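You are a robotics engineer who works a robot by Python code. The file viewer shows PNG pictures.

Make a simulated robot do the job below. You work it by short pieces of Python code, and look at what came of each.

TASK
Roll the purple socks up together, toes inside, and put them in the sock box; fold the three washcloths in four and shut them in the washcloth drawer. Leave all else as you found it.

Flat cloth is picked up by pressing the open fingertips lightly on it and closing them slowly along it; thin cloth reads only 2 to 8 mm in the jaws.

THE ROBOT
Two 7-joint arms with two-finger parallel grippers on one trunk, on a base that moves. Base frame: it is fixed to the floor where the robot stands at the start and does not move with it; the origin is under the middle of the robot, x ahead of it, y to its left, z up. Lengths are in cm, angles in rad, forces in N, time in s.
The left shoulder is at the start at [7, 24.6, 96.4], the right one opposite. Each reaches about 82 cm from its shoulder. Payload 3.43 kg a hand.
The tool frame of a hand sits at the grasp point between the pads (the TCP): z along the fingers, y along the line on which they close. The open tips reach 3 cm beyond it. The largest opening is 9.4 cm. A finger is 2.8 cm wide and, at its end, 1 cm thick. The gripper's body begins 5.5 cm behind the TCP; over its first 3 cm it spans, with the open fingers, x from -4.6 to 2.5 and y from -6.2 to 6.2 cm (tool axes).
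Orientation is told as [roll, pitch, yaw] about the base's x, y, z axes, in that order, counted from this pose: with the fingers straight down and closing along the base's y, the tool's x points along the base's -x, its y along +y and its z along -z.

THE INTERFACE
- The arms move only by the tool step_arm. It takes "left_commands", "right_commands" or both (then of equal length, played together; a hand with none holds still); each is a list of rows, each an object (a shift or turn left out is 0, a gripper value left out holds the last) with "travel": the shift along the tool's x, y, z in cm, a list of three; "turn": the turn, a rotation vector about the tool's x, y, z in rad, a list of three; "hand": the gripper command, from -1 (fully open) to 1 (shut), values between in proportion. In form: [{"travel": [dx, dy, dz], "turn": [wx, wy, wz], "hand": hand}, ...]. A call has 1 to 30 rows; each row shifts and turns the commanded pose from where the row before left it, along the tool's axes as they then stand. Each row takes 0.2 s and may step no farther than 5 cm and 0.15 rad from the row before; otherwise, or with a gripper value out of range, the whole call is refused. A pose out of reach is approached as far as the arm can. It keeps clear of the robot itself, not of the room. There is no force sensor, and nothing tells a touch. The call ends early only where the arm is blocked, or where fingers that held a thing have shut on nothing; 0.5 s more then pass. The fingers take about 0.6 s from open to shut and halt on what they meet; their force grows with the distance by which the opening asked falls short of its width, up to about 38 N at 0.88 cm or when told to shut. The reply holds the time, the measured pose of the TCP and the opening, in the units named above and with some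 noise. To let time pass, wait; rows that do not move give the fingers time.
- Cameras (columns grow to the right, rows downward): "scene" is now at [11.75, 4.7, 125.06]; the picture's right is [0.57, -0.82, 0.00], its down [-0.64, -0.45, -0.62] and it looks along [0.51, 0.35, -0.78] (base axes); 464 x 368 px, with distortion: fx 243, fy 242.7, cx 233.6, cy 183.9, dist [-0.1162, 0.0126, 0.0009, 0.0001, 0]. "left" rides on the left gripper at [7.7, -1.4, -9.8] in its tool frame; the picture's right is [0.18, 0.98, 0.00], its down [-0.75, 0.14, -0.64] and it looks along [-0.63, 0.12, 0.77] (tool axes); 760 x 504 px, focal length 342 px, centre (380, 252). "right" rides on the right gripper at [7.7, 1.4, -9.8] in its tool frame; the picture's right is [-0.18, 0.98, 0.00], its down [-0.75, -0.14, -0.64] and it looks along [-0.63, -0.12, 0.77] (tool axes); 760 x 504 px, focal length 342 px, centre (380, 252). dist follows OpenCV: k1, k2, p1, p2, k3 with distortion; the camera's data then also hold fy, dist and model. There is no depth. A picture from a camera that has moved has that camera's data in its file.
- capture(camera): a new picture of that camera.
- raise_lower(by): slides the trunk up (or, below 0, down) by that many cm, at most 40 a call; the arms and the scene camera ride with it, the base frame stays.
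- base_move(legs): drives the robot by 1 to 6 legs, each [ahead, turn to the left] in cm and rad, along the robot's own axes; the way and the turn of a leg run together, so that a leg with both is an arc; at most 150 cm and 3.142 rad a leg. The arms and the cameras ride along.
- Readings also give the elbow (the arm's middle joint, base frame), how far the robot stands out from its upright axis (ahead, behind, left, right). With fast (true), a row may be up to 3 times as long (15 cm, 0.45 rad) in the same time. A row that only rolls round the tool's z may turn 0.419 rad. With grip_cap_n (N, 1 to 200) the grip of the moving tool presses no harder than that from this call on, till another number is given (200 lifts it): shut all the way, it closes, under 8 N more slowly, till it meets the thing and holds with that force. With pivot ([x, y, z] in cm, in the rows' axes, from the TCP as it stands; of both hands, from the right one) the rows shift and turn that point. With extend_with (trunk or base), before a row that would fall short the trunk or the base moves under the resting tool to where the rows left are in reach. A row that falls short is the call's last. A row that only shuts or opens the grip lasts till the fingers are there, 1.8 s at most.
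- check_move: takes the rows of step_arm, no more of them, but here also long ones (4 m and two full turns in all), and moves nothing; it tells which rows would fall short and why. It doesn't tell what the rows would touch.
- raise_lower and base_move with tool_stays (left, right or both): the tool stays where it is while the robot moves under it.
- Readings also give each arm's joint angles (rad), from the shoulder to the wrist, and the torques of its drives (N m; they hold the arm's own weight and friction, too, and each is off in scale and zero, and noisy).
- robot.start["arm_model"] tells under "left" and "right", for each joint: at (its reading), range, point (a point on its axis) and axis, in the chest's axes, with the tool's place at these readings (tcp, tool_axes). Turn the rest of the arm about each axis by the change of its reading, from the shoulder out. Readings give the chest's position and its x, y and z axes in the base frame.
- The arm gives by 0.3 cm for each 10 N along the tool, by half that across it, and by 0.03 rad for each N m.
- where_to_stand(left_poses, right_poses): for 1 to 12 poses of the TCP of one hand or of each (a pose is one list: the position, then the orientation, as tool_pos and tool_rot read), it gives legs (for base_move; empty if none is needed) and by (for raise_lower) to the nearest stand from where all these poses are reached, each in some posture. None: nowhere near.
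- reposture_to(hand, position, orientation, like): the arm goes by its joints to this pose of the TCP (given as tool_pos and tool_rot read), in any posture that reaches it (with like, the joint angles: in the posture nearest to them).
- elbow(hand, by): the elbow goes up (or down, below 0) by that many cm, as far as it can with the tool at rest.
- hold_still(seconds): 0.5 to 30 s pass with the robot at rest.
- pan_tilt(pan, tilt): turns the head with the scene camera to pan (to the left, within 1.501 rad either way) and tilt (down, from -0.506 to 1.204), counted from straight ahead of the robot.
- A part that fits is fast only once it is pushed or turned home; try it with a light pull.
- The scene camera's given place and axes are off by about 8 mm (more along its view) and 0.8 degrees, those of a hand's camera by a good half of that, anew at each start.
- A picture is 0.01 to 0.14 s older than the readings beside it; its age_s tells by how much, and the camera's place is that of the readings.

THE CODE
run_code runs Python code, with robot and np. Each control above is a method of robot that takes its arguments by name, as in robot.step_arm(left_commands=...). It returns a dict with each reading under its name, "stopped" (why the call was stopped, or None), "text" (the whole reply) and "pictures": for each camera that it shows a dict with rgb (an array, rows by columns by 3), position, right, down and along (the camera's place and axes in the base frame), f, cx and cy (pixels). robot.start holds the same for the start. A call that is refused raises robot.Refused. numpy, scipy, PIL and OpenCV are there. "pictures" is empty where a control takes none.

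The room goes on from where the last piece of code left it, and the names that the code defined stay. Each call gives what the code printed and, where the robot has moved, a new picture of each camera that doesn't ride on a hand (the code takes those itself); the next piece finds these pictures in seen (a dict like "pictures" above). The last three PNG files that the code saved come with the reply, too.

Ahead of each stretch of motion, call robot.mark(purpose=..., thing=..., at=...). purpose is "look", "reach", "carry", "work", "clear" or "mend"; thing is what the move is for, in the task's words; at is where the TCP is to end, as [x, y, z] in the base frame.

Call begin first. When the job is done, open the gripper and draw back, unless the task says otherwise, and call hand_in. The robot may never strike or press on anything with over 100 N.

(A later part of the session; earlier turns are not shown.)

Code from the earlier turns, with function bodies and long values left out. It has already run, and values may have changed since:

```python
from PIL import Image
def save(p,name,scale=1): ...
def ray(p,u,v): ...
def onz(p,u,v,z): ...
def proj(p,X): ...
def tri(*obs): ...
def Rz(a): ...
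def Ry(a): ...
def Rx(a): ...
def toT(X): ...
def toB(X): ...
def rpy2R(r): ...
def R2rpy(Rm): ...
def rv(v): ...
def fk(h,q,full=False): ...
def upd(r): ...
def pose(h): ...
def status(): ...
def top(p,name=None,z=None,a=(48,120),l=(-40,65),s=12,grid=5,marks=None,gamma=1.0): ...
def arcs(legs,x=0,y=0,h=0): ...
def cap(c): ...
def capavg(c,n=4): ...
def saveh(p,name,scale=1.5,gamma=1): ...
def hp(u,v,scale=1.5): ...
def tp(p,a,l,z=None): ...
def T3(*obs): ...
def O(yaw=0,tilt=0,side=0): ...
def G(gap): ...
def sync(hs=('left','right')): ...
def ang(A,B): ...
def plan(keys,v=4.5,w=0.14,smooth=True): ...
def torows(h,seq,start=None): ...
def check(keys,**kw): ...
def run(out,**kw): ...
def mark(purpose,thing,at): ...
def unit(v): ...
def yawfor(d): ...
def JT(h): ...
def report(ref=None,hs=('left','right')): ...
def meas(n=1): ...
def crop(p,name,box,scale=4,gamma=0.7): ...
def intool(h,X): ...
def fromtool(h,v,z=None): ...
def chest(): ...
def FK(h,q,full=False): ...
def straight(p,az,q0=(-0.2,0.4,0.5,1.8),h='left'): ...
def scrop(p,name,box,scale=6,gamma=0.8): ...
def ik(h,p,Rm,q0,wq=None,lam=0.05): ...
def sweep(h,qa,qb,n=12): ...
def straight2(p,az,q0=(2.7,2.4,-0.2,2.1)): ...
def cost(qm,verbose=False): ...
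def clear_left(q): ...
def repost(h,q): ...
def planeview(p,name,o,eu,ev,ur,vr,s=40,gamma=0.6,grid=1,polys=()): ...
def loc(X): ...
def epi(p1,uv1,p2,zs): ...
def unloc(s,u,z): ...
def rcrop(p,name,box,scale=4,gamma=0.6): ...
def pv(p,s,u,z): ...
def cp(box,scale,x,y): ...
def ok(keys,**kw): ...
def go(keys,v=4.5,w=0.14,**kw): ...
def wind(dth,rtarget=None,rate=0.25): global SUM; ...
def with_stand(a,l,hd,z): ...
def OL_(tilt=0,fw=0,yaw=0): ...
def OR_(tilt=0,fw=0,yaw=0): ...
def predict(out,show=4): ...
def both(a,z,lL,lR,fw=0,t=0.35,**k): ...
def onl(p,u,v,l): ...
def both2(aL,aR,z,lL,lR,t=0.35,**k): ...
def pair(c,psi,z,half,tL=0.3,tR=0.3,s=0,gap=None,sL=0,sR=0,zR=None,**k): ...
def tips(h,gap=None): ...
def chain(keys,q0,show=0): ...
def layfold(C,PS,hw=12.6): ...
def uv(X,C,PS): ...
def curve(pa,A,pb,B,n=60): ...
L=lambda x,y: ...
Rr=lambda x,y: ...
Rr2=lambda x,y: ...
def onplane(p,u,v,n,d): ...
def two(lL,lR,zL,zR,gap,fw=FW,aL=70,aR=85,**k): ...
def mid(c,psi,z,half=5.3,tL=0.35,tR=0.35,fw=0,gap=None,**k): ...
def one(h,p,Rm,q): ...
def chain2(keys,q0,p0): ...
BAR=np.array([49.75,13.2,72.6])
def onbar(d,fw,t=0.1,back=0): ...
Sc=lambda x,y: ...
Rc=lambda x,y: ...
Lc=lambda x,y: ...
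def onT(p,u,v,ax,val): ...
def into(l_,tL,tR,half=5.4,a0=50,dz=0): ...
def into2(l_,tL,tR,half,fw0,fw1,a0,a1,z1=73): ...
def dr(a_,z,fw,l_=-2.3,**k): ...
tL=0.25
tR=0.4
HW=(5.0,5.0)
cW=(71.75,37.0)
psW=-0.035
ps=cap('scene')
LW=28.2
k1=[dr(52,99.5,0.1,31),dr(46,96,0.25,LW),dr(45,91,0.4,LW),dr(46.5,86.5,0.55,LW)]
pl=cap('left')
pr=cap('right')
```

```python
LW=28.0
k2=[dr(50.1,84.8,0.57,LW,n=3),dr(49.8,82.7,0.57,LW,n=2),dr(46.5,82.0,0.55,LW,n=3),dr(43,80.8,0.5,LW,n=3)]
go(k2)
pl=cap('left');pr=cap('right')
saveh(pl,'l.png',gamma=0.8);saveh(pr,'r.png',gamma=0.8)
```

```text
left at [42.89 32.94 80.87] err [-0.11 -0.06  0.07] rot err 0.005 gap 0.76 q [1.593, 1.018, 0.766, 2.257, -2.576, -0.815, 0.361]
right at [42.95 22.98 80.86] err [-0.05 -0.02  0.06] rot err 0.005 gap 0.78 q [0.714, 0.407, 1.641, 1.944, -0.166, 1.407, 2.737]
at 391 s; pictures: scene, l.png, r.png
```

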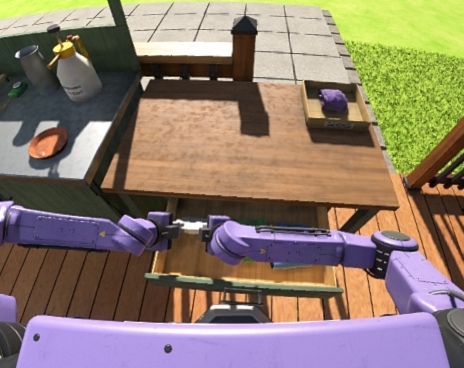

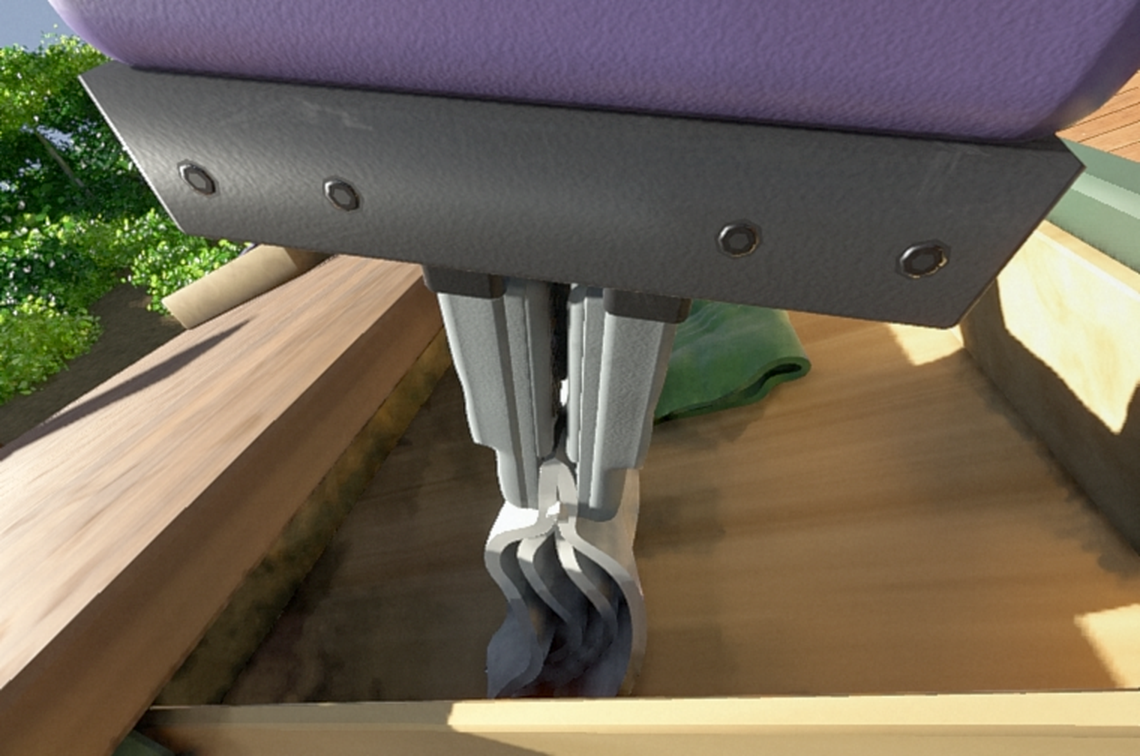

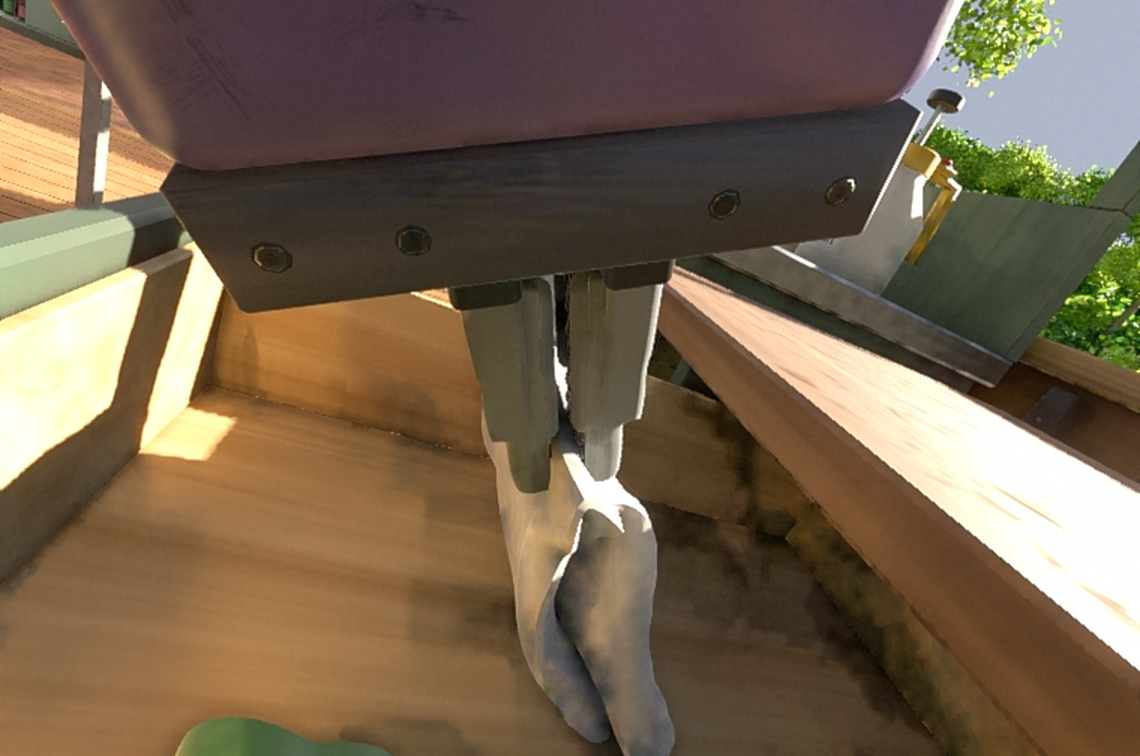

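```python
k3=[dr(40.3,78.5,0.42,LW,n=3),dr(39.1,75.7,0.33,LW,n=3),dr(38.9,73.5,0.25,LW,n=2)]
go(k3)
pl=cap('left');pr=cap('right')
saveh(pl,'l.png',gamma=0.8);saveh(pr,'r.png',gamma=0.8)
```

```text
left at [38.81 32.88 73.61] err [-0.09 -0.12  0.11] rot err 0.001 gap 0.76 q [1.515, 0.857, 0.686, 2.098, -2.403, -0.672, 0.295]
right at [38.87 22.98 73.64] err [-0.03 -0.02  0.14] rot err 0.006 gap 0.78 q [0.545, 0.374, 1.707, 1.798, 0.023, 1.285, 2.674]
at 393 s; pictures: scene, l.png, r.png
```

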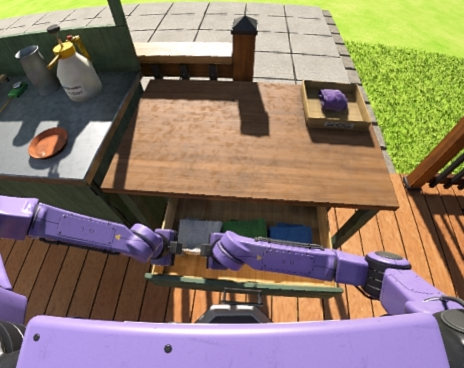

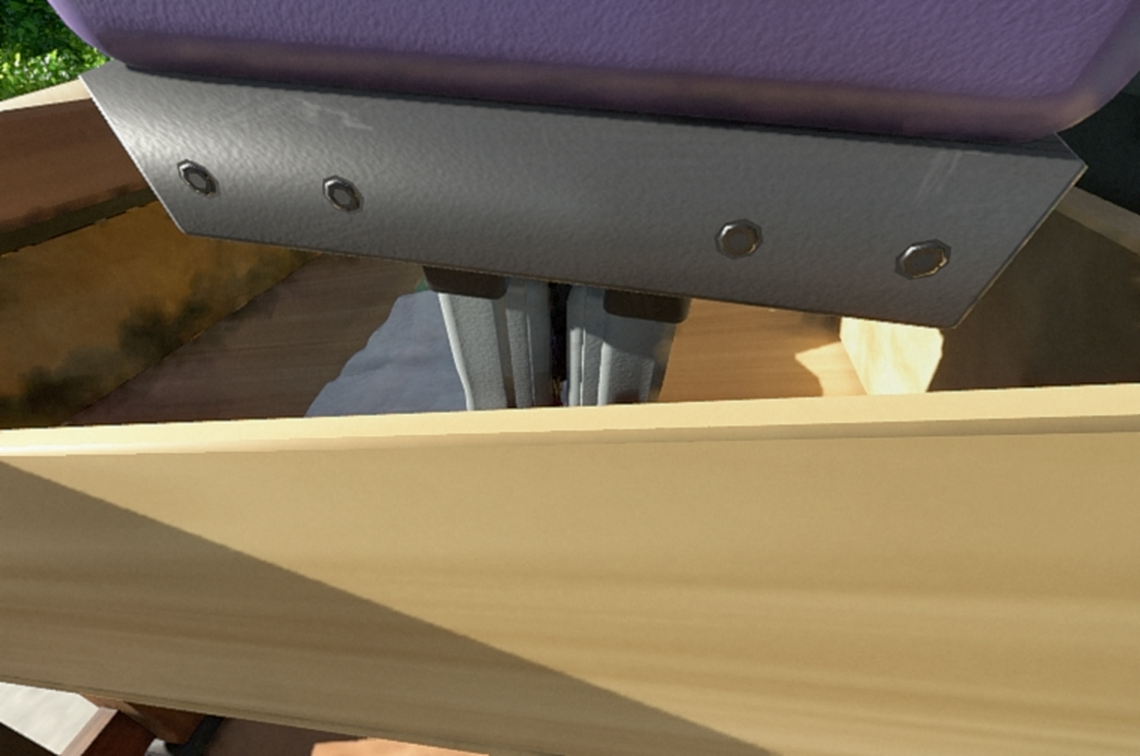

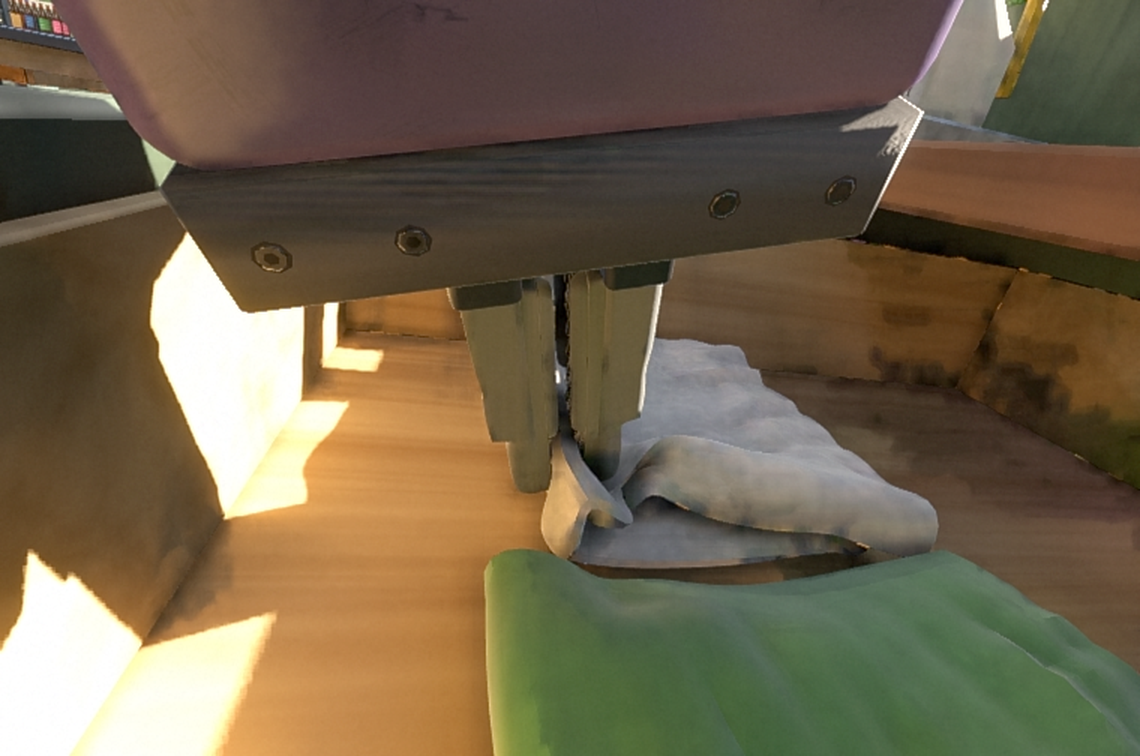

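```python
mark('clear','white washcloth',[41,32.5,84])
go([dr(38.9,74.0,0.25,LW,gap=2.4,n=3),dr(39.0,75.3,0.25,LW,gap=3.6,n=2),dr(39.4,78.5,0.22,LW,gap=4.5,n=2),dr(41.0,84,0.15,LW-1.5,gap=5.0,n=2)])
pl=cap('left');pr=cap('right')
top(pl,'a.png',z=70,a=(30,58),l=(14,40),s=22,gamma=0.7); top(pr,'b.png',z=70,a=(30,58),l=(14,40),s=22,gamma=0.7)
I=Image.new('RGB',(2*572,616)); I.paste(Image.open('a.png'),(0,0)); I.paste(Image.open('b.png'),(572,0)); I.save('c.png')
saveh(pl,'l.png',gamma=0.7);saveh(pr,'r.png',gamma=0.7)
```

```text
left at [40.88 31.47 84.12] err [-0.12 -0.03  0.12] rot err 0.004 gap 5.06 q [1.953, 0.815, 0.6, 2.248, -1.77, -0.7, 0.009]
right at [40.96 21.48 84.06] err [-0.04 -0.02  0.06] rot err 0.003 gap 5.01 q [0.726, 0.443, 1.813, 2.002, 0.251, 1.552, 2.574]
at 395 s; pictures: scene, c.png, l.png, r.png
```

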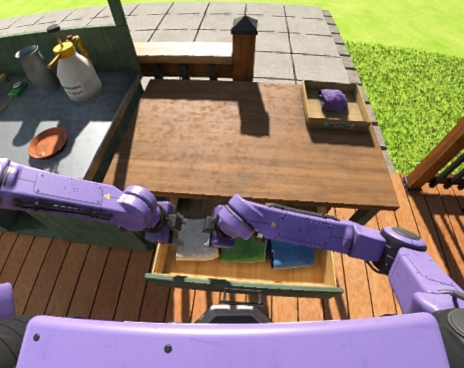

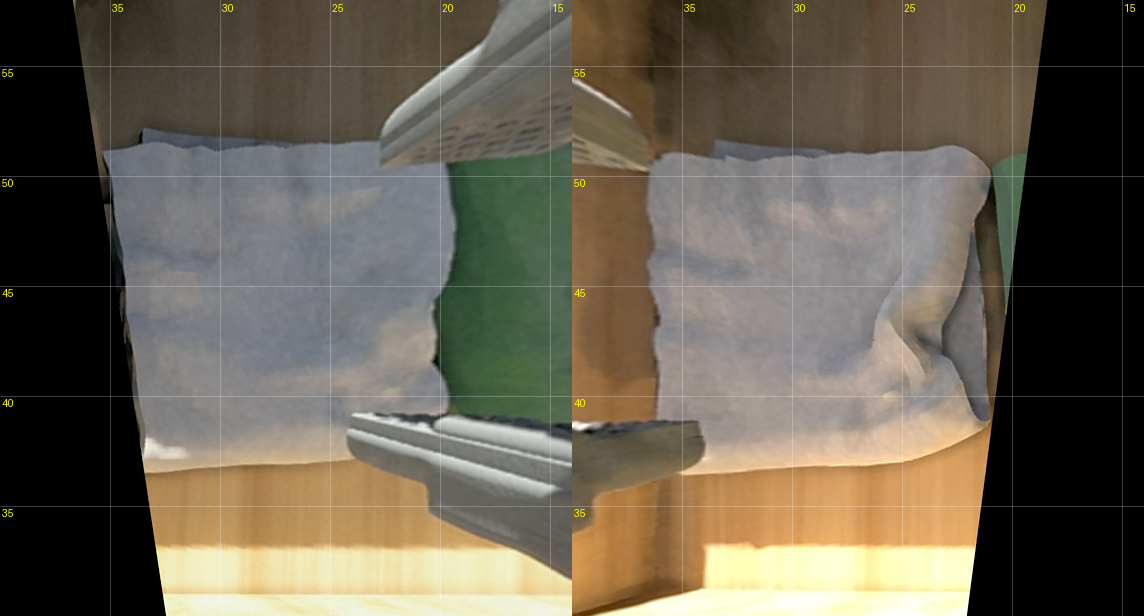

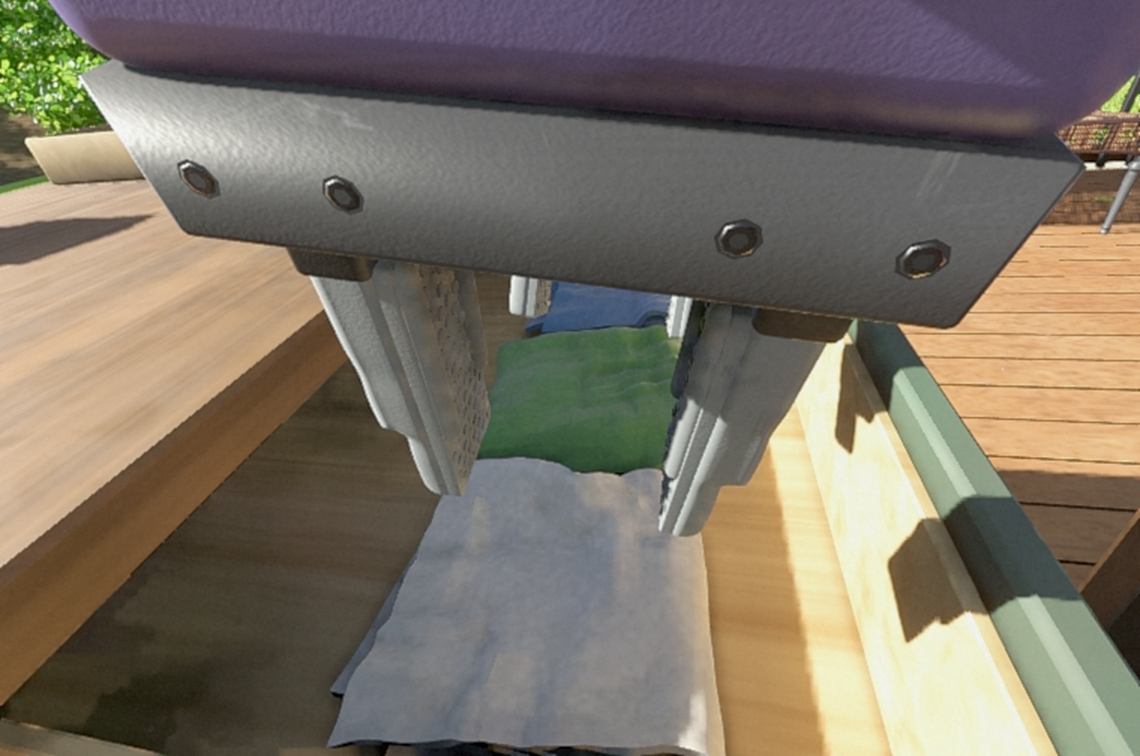

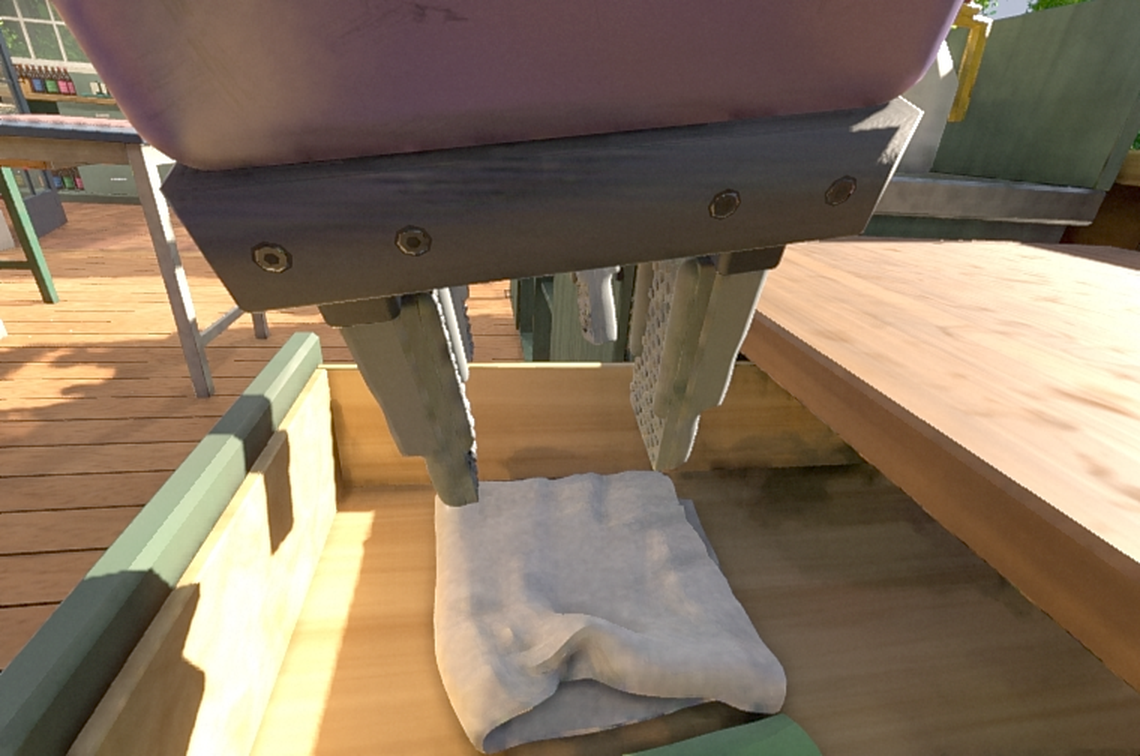

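```python
ps=seen['scene']
# epipolar check of the pucker's top
for z in (70.5,71,71.5,72,72.5):
    X=onT(pr,*hp(585,622),2,z); uv=proj(pl,toB(X[None]))[0]; print(z,X,((759.5-uv)[0]*1.5,(503.5-uv[1])*1.5))
im=np.asarray(pl['rgb'])[::-1,::-1][270:400,280:500]; Image.fromarray((255*(im/255.)**0.7).astype('uint8')).resize((1100,650),Image.LANCZOS).save('l.png')
im=np.asarray(pr['rgb'])[::-1,::-1][370:504,280:540]; Image.fromarray((255*(im/255.)**0.7).astype('uint8')).resize((1300,670),Image.LANCZOS).save('r.png')
status()
print(BAR, onbar(25,0.25))
```

```text
70.5 [43.33 25.39 70.5 ] (np.float64(573.4729449371894), np.float64(539.8783100973311))
71 [43.2  25.01 71.  ] (np.float64(576.4111332251484), np.float64(527.3386440330356))
71.5 [43.08 24.62 71.5 ] (np.float64(579.1864158100717), np.float64(514.6227015581936))
72 [42.96 24.24 72.  ] (np.float64(581.927159015937), np.float64(502.0674965726728))
72.5 [42.83 23.86 72.5 ] (np.float64(584.8659848555275), np.float64(489.5249048315106))
left [40.88 31.47 84.12] [ 0.15 -0.25 -1.6 ] gap 5.06 q [1.953, 0.815, 0.6, 2.248, -1.77, -0.7, 0.009] elb [ 28.84  59.86 124.2 ]
right [40.96 21.48 84.06] [-0.16 -0.39  1.63] gap 5.01 q [0.726, 0.443, 1.813, 2.002, 0.251, 1.552, 2.574] elb [ 33.25 -18.96  98.6 ]
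t 395.4 base [ 4.77 13.63] 0.077 chest [  4.93  13.38 118.6 ] out [42.0, 27.0, 52.0, 41.0] stopped None
[49.75 13.2  72.6 ] (array([24.41, 13.34, 73.95]), array([[ 0.02,  0.97,  0.25],
       [ 1.  ,  0.  , -0.1 ],
       [-0.1 ,  0.25, -0.96]]))
at 395 s; pictures: l.png, r.png
```

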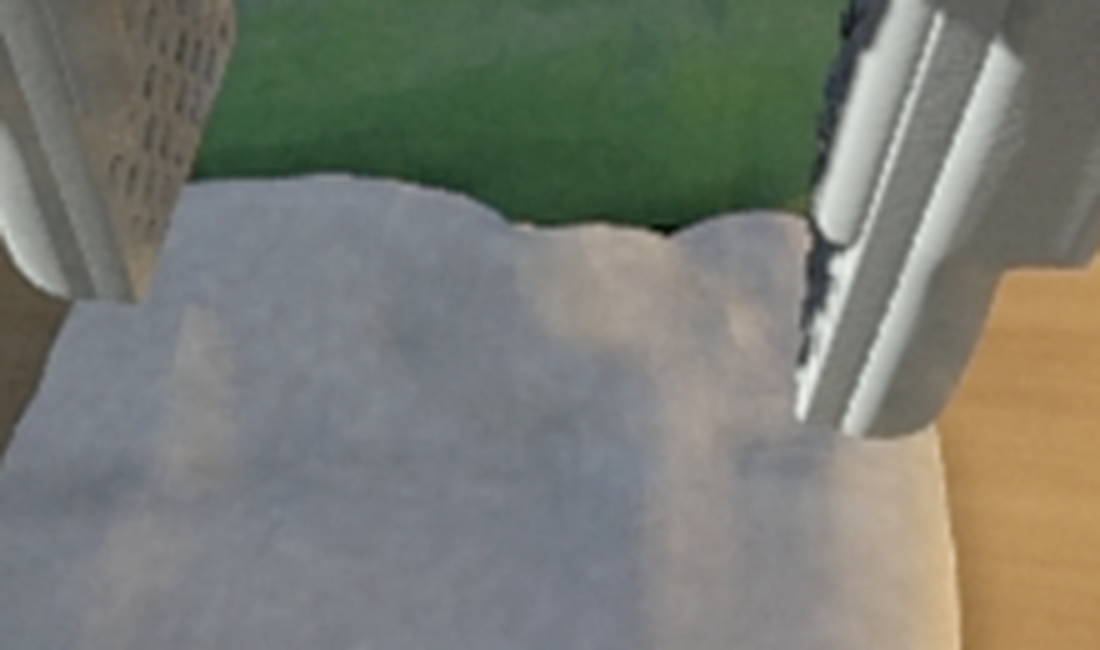

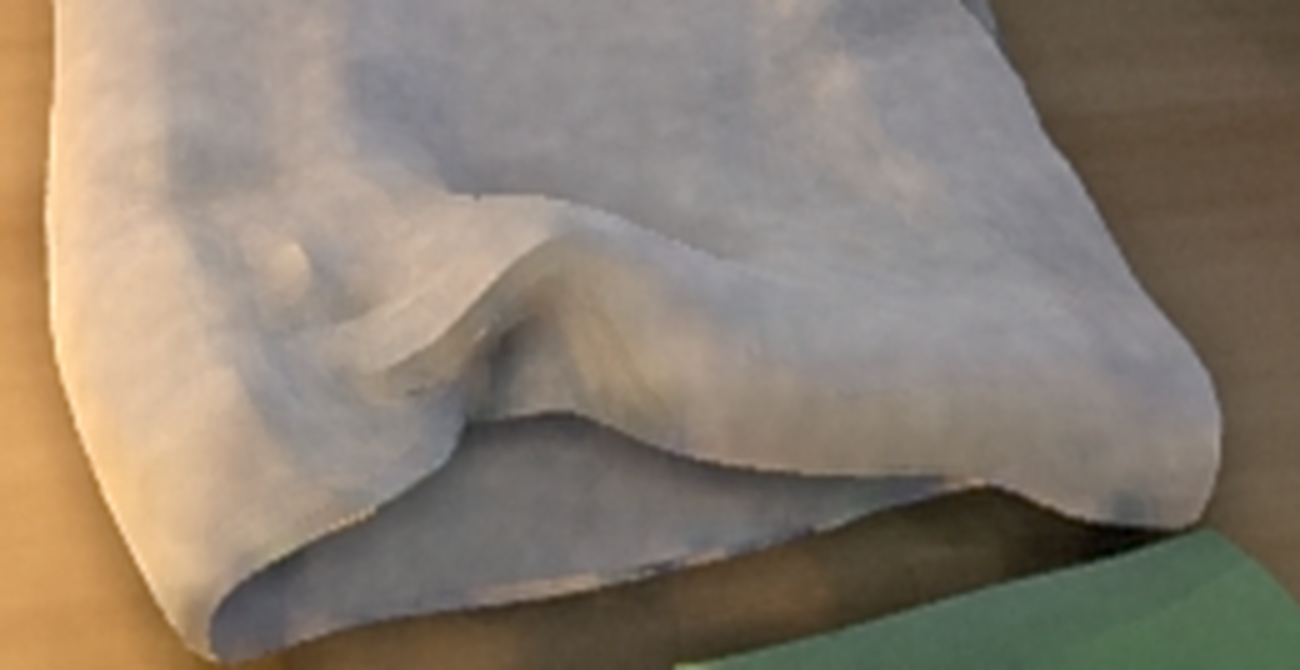

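```python
Rp=OR_(0.3,0,0)
kk=[{'right':([42.0,22.6,77],Rp,3.6)},{'right':([42.4,22.8,74.3],Rp,3.6),'n':2},{'right':([42.4,22.8,73.0],Rp,3.6),'n':2}]
out=plan(kk); print(ok(out)); predict(out,show=2)
mark('work','white washcloth',[42.4,22.8,73.0])
go(kk)
pl=cap('left');pr=cap('right')
saveh(pl,'l.png',gamma=0.7);saveh(pr,'r.png',gamma=0.7)
```

```text
True
right 0 [41.5  22.05 80.5 ] [0.71 0.38 1.8  1.85 0.31 1.53 2.53] 0.0 elb [ 33.08 -17.29  97.84]
right 2 [42.2  22.7  75.65] [0.68 0.3  1.79 1.65 0.37 1.49 2.47] 0.0 elb [ 32.63 -14.96  96.84]
right 4 [42.4  22.8  73.65] [0.65 0.28 1.79 1.59 0.37 1.44 2.45] 0.0 elb [ 32.09 -14.46  96.29]
right 5 [42.4 22.8 73. ] [0.65 0.27 1.79 1.57 0.37 1.42 2.45] 0.0 elb [ 31.89 -14.32  96.11]
right at [42.33 22.82 73.34] err [-0.07  0.02  0.34] rot err 0.002 gap 3.61 q [0.658, 0.279, 1.782, 1.58, 0.374, 1.424, 2.461]
at 397 s; pictures: scene, l.png, r.png
```

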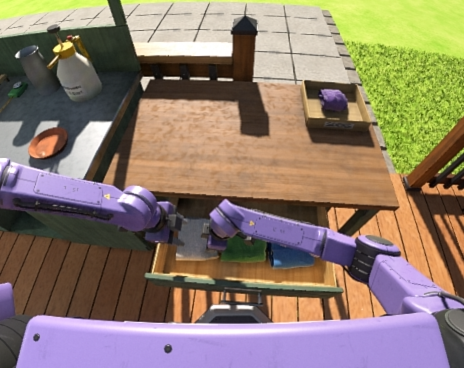

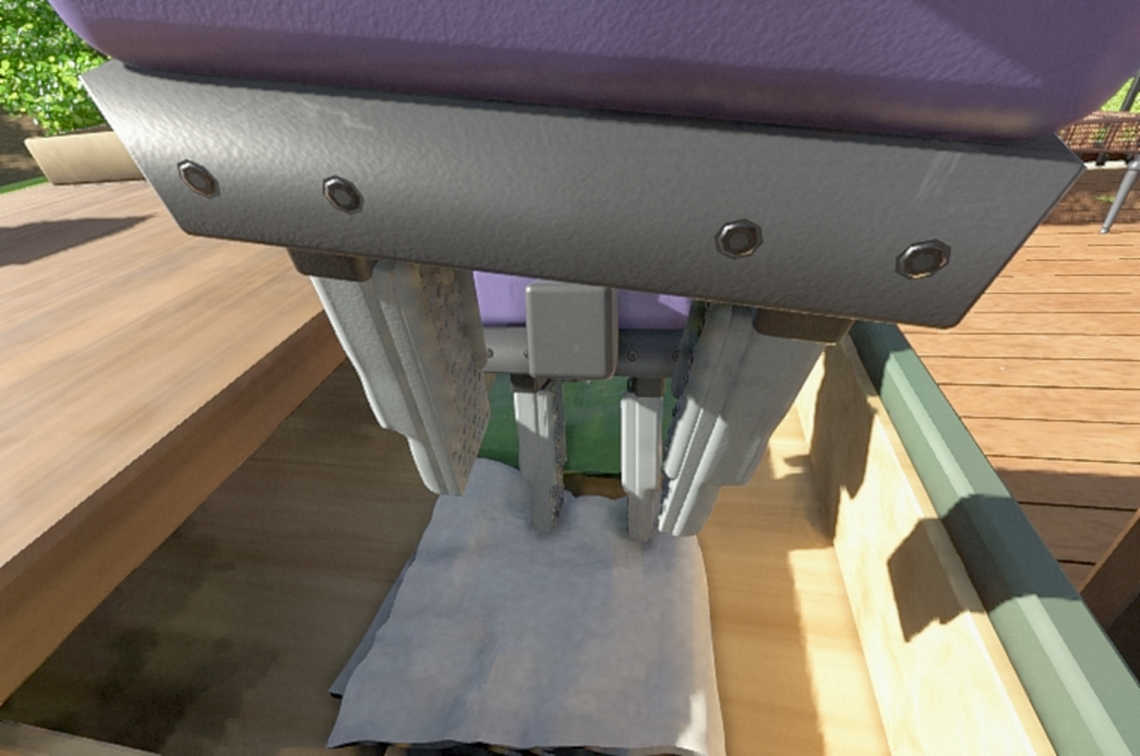

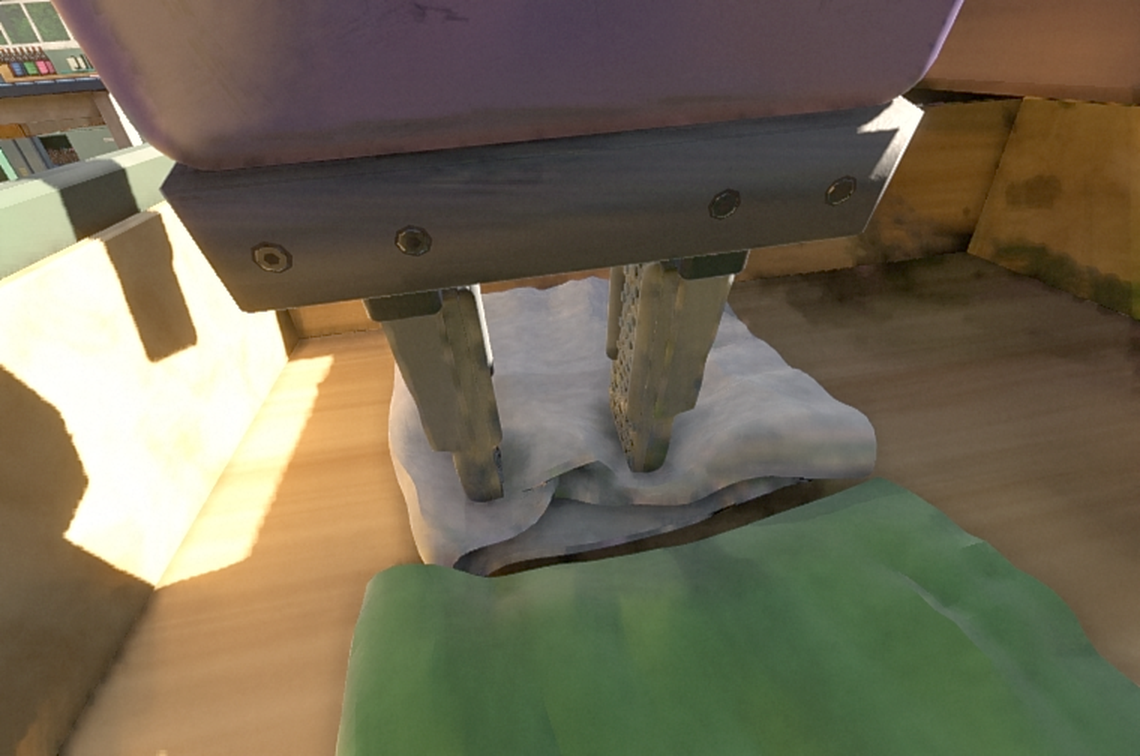

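```python
go([{'right':([41.55,22.8,73.1],Rp,5.4),'n':4},{'right':([41.55,22.8,73.1],Rp,5.4),'n':1},{'right':([41.55,22.7,75.5],Rp,5.4),'n':2},{'right':([41.3,21.5,83],OR_(0.35,0.05),5.4),'n':2}])
pl=cap('left');pr=cap('right')
top(pl,'a.png',z=70,a=(30,58),l=(14,40),s=22,gamma=0.7); top(pr,'b.png',z=70,a=(30,58),l=(14,40),s=22,gamma=0.7)
I=Image.new('RGB',(2*572,616)); I.paste(Image.open('a.png'),(0,0)); I.paste(Image.open('b.png'),(572,0)); I.save('c.png')
saveh(pl,'l.png',gamma=0.7);saveh(pr,'r.png',gamma=0.7)
```

```text
right at [41.28 21.46 83.03] err [-0.02 -0.04  0.03] rot err 0.004 gap 5.38 q [0.742, 0.405, 1.827, 1.913, 0.347, 1.606, 2.52]
at 400 s; pictures: scene, c.png, l.png, r.png
```

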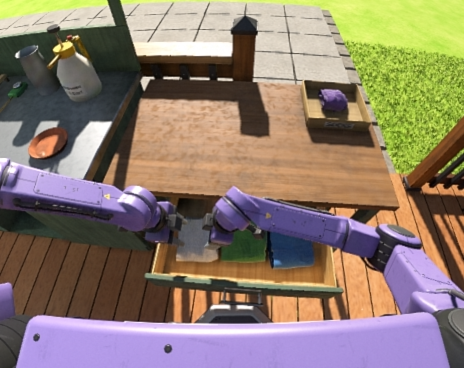

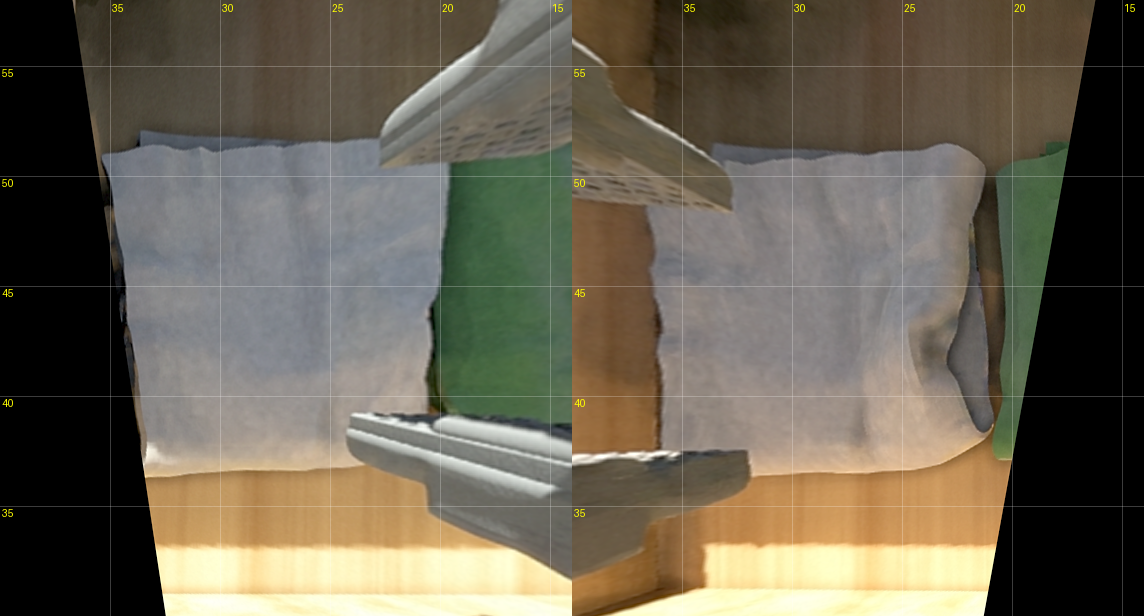

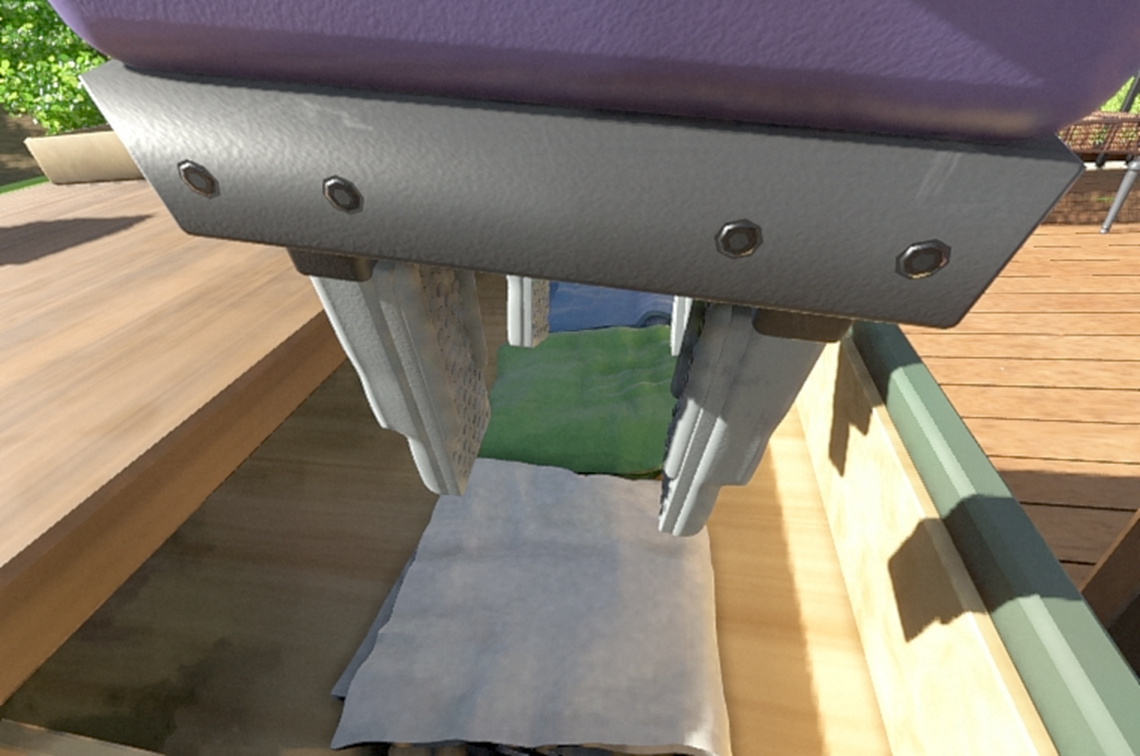

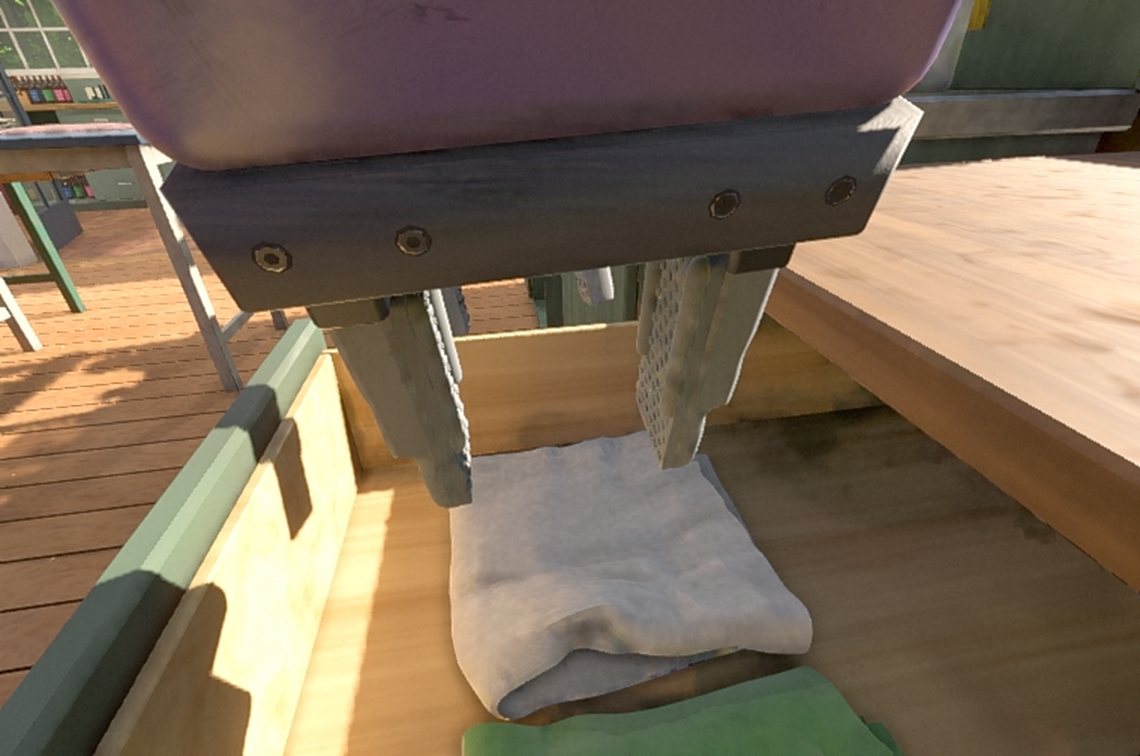

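```python
def path(fw0):
    p0,R0=onbar(25,fw0,back=9.5)
    k=[{'left':([33,24,85.5],OL_(0.2,0.1),3.5),'right':([41,7,89],OR_(0.33,0.05),7)},{'left':(p0,R0,2.3),'right':([41,-12,94],OR_(0.3,0.05),9.4)}]
    k2=[{'left':(*onbar(25,fw0),2.3),'n':3}]
    k3=[{'left':onbar(d,fw)} for d,fw in [(19,0.22),(12,0.38),(6,0.52),(0,0.6)]]
    return k,k2,k3
for fw0 in (0.08,0.15):
    k,k2,k3=path(fw0); out=plan(k+k2+k3); print(fw0,len(out['left']),ok(out))
k,k2,k3=path(0.08); predict(plan(k+k2+k3),show=3)
```

```text
CHECK: left hand would fall short: row 9 (row 9: the arm would meet the robot's body; short by 0.7 cm and 0.0 rad; the last pose is in reach with the trunk moved by -35.0 cm; with extend_with the robot looks for a place from which the rows are in reach)
0.08 20 False
CHECK: left hand would fall short: row 9 (row 9: the arm would meet the robot's body; short by 2.8 cm and 0.017 rad; the last pose is in reach with the trunk moved by -35.0 cm; with extend_with the robot looks for a place from which the rows are in reach)
0.15 20 False
left 0 [39.   29.62 84.38] [ 1.93  0.77  0.63  2.3  -1.82 -0.75  0.15] 0.0 elb [ 29.86  59.04 124.16]
left 3 [33.  24.  85.5] [ 1.87  0.59  0.75  2.42 -1.86 -0.93  0.55] 0.0 elb [ 33.57  54.74 123.9 ]
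left 6 [27.53 18.17 84.25] [ 1.73  0.27  0.88  2.4  -1.85 -1.12  0.94] 0.0 elb [ 37.92  46.25 121.33]
left 9 [24.14 13.97 80.27] [ 1.58  0.02  0.88  2.25 -1.86 -1.2   1.11] 0.0 elb [ 39.06  39.   117.08]
left 12 [27.54 13.34 73.97] [ 1.45 -0.02  0.78  2.04 -2.02 -1.15  1.07] 0.0 elb [ 38.57  38.01 113.09]
left 15 [37.23 13.34 73.89] [ 1.49 -0.01  0.76  1.91 -2.14 -1.16  1.05] 0.0 elb [ 38.78  38.37 114.25]
left 18 [46.01 13.34 73.78] [ 1.49 -0.02  0.74  1.73 -2.26 -1.12  1.  ] 0.0 elb [ 38.77  38.12 114.22]
left 19 [48.96 13.34 73.75] [ 1.49 -0.03  0.74  1.65 -2.28 -1.07  0.96] 0.0 elb [ 38.75  37.91 114.12]
right 0 [41.22 17.88 84.5 ] [0.74 0.53 1.86 2.03 0.38 1.62 2.5 ] 0.0 elb [ 33.19 -21.25  99.71]
right 3 [41.  7. 89.] [0.72 0.92 2.01 2.31 0.58 1.62 2.4 ] 0.0 elb [ 29.32 -30.87 104.63]
right 6 [41.  -4.4 92. ] [0.65 1.39 2.19 2.43 0.97 1.41 2.21] 0.0 elb [ 21.84 -38.17 113.74]
right 9 [ 41. -12.  94.] [0.69 1.71 2.18 2.42 1.28 1.25 1.98] 0.0 elb [ 16.27 -39.53 121.03]
right 12 [ 41. -12.  94.] [0.69 1.71 2.18 2.42 1.28 1.25 1.98] 0.0 elb [ 16.27 -39.53 121.03]
right 15 [ 41. -12.  94.] [0.69 1.71 2.18 2.42 1.28 1.25 1.98] 0.0 elb [ 16.27 -39.53 121.03]
right 18 [ 41. -12.  94.] [0.69 1.71 2.18 2.42 1.28 1.25 1.98] 0.0 elb [ 16.27 -39.53 121.03]
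right 19 [ 41. -12.  94.] [0.69 1.71 2.18 2.42 1.28 1.25 1.98] 0.0 elb [ 16.27 -39.53 121.03]
at 400 s; pictures: scene
```

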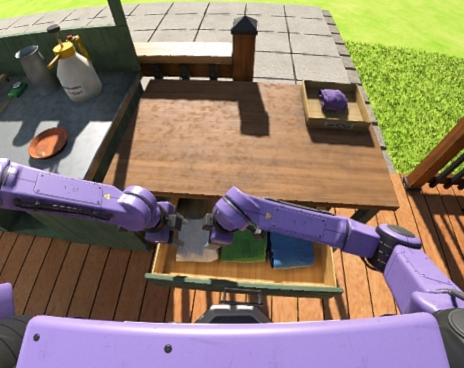

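```python
def shifted(keys,s):
    d=s*np.array([np.cos(0.077),np.sin(0.077),0]); o=[]
    for k in keys:
        o.append({h:((np.array(v[0])+d,)+tuple(v[1:]) if h in('left','right') else v) for h,v in k.items()})
    return o
def path(fw0):
    p0,R0=onbar(25,fw0,back=9.5)
    k=[{'left':(p0,R0,2.3),'right':([34,-13,94],OR_(0.3,0.05),9.4)}]
    k2=[{'left':(*onbar(25,fw0),2.3),'n':3}]
    k3=[{'left':onbar(d,fw)} for d,fw in [(19,0.34),(12,0.45),(6,0.55),(0,0.6)]]
    return k,k2,k3
for s in (8,10):
    k,k2,k3=path(0.25); out=plan(shifted(k+k2+k3,s)); print(s,len(out['left']),ok(out))
predict(out,show=3)
```

```text
8 19 True
10 19 True
left 0 [39.88 29.44 83.89] [ 1.9   0.76  0.65  2.27 -1.86 -0.76  0.18] 0.0 elb [ 30.31  58.72 123.67]
left 3 [36.52 23.28 83.55] [ 1.78  0.54  0.78  2.32 -1.97 -0.98  0.61] 0.0 elb [ 34.74  53.46 121.94]
left 6 [33.16 17.11 83.22] [ 1.69  0.25  0.89  2.28 -1.91 -1.2   0.93] 0.0 elb [ 38.18  45.6  120.27]
left 9 [33.6  14.43 77.  ] [ 1.53  0.1   0.84  2.06 -2.01 -1.19  0.96] 0.0 elb [ 38.78  41.4  115.36]
left 12 [40.26 14.11 73.91] [ 1.48  0.08  0.81  1.85 -2.09 -1.09  0.85] 0.0 elb [ 38.61  40.85 113.84]
left 15 [50.05 14.11 73.82] [ 1.47  0.05  0.81  1.61 -2.18 -0.99  0.74] 0.0 elb [ 38.63  40.13 113.66]
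left 18 [58.93 14.11 73.75] [ 1.43 -0.01  0.81  1.31 -2.19 -0.83  0.57] 0.0 elb [ 38.47  38.21 112.56]
right 0 [41.63 17.28 84.38] [0.74 0.54 1.87 2.03 0.39 1.62 2.49] 0.0 elb [ 33.05 -21.72  99.84]
right 3 [42.64  4.63 88.5 ] [0.7  0.98 2.05 2.28 0.65 1.57 2.33] 0.0 elb [ 28.34 -32.21 105.61]
right 6 [43.64 -8.01 92.62] [0.67 1.46 2.21 2.34 1.09 1.39 2.06] 0.0 elb [ 20.79 -38.71 115.45]
right 9 [ 43.97 -12.23  94.  ] [0.69 1.61 2.22 2.31 1.25 1.34 1.93] 0.0 elb [ 18.21 -39.4  118.82]
right 12 [ 43.97 -12.23  94.  ] [0.69 1.61 2.22 2.31 1.25 1.34 1.93] 0.0 elb [ 18.21 -39.4  118.82]
right 15 [ 43.97 -12.23  94.  ] [0.69 1.61 2.22 2.31 1.25 1.34 1.93] 0.0 elb [ 18.21 -39.4  118.82]
right 18 [ 43.97 -12.23  94.  ] [0.69 1.61 2.22 2.31 1.25 1.34 1.93] 0.0 elb [ 18.21 -39.4  118.82]
at 400 s; pictures: scene
```

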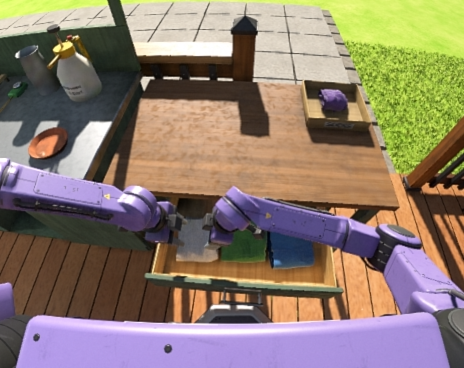

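```python
k,k2,k3=path(0.25)
k[0]['left']=(k[0]['left'][0]+[1.0,0,0.6],k[0]['left'][1],2.3)
mark('reach','washcloth drawer',onbar(25,0.25)[0])
go(shifted(k,9))
upd(robot.base_move(legs=[[-9,0]])); sync(); status()
pl=cap('left');pr=cap('right');ps=cap('scene')
saveh(pl,'l.png',gamma=0.8);saveh(pr,'r.png',gamma=0.8)
top(ps,'s.png',z=70,a=(15,60),l=(-20,45),s=18,gamma=0.8)
```

```text
left at [31.99 14.94 83.81] err [-0.05 -0.04  0.1 ] rot err 0.004 gap 2.28 q [1.698, 0.143, 0.93, 2.262, -1.85, -1.269, 1.018]
right at [ 42.97 -12.3   94.04] err [-0.    0.01  0.04] rot err 0.003 gap 9.41 q [0.7, 1.655, 2.197, 2.349, 1.274, 1.302, 1.943]
left [22.95 14.23 83.88] [ 0.26 -0.1  -1.6 ] gap 2.28 q [1.698, 0.143, 0.93, 2.264, -1.852, -1.267, 1.018] elb [ 29.88  41.75 120.5 ]
right [ 33.88 -13.08  94.13] [-0.06 -0.3   1.58] gap 9.41 q [0.702, 1.655, 2.197, 2.349, 1.272, 1.304, 1.943] elb [  8.4  -40.21 119.7 ]
t 403.4 base [-4.22 12.82] 0.075 chest [ -4.16  12.65 118.57] out [42.0, 27.0, 34.0, 61.0] stopped None
at 403 s; pictures: scene, l.png, r.png, s.png
```

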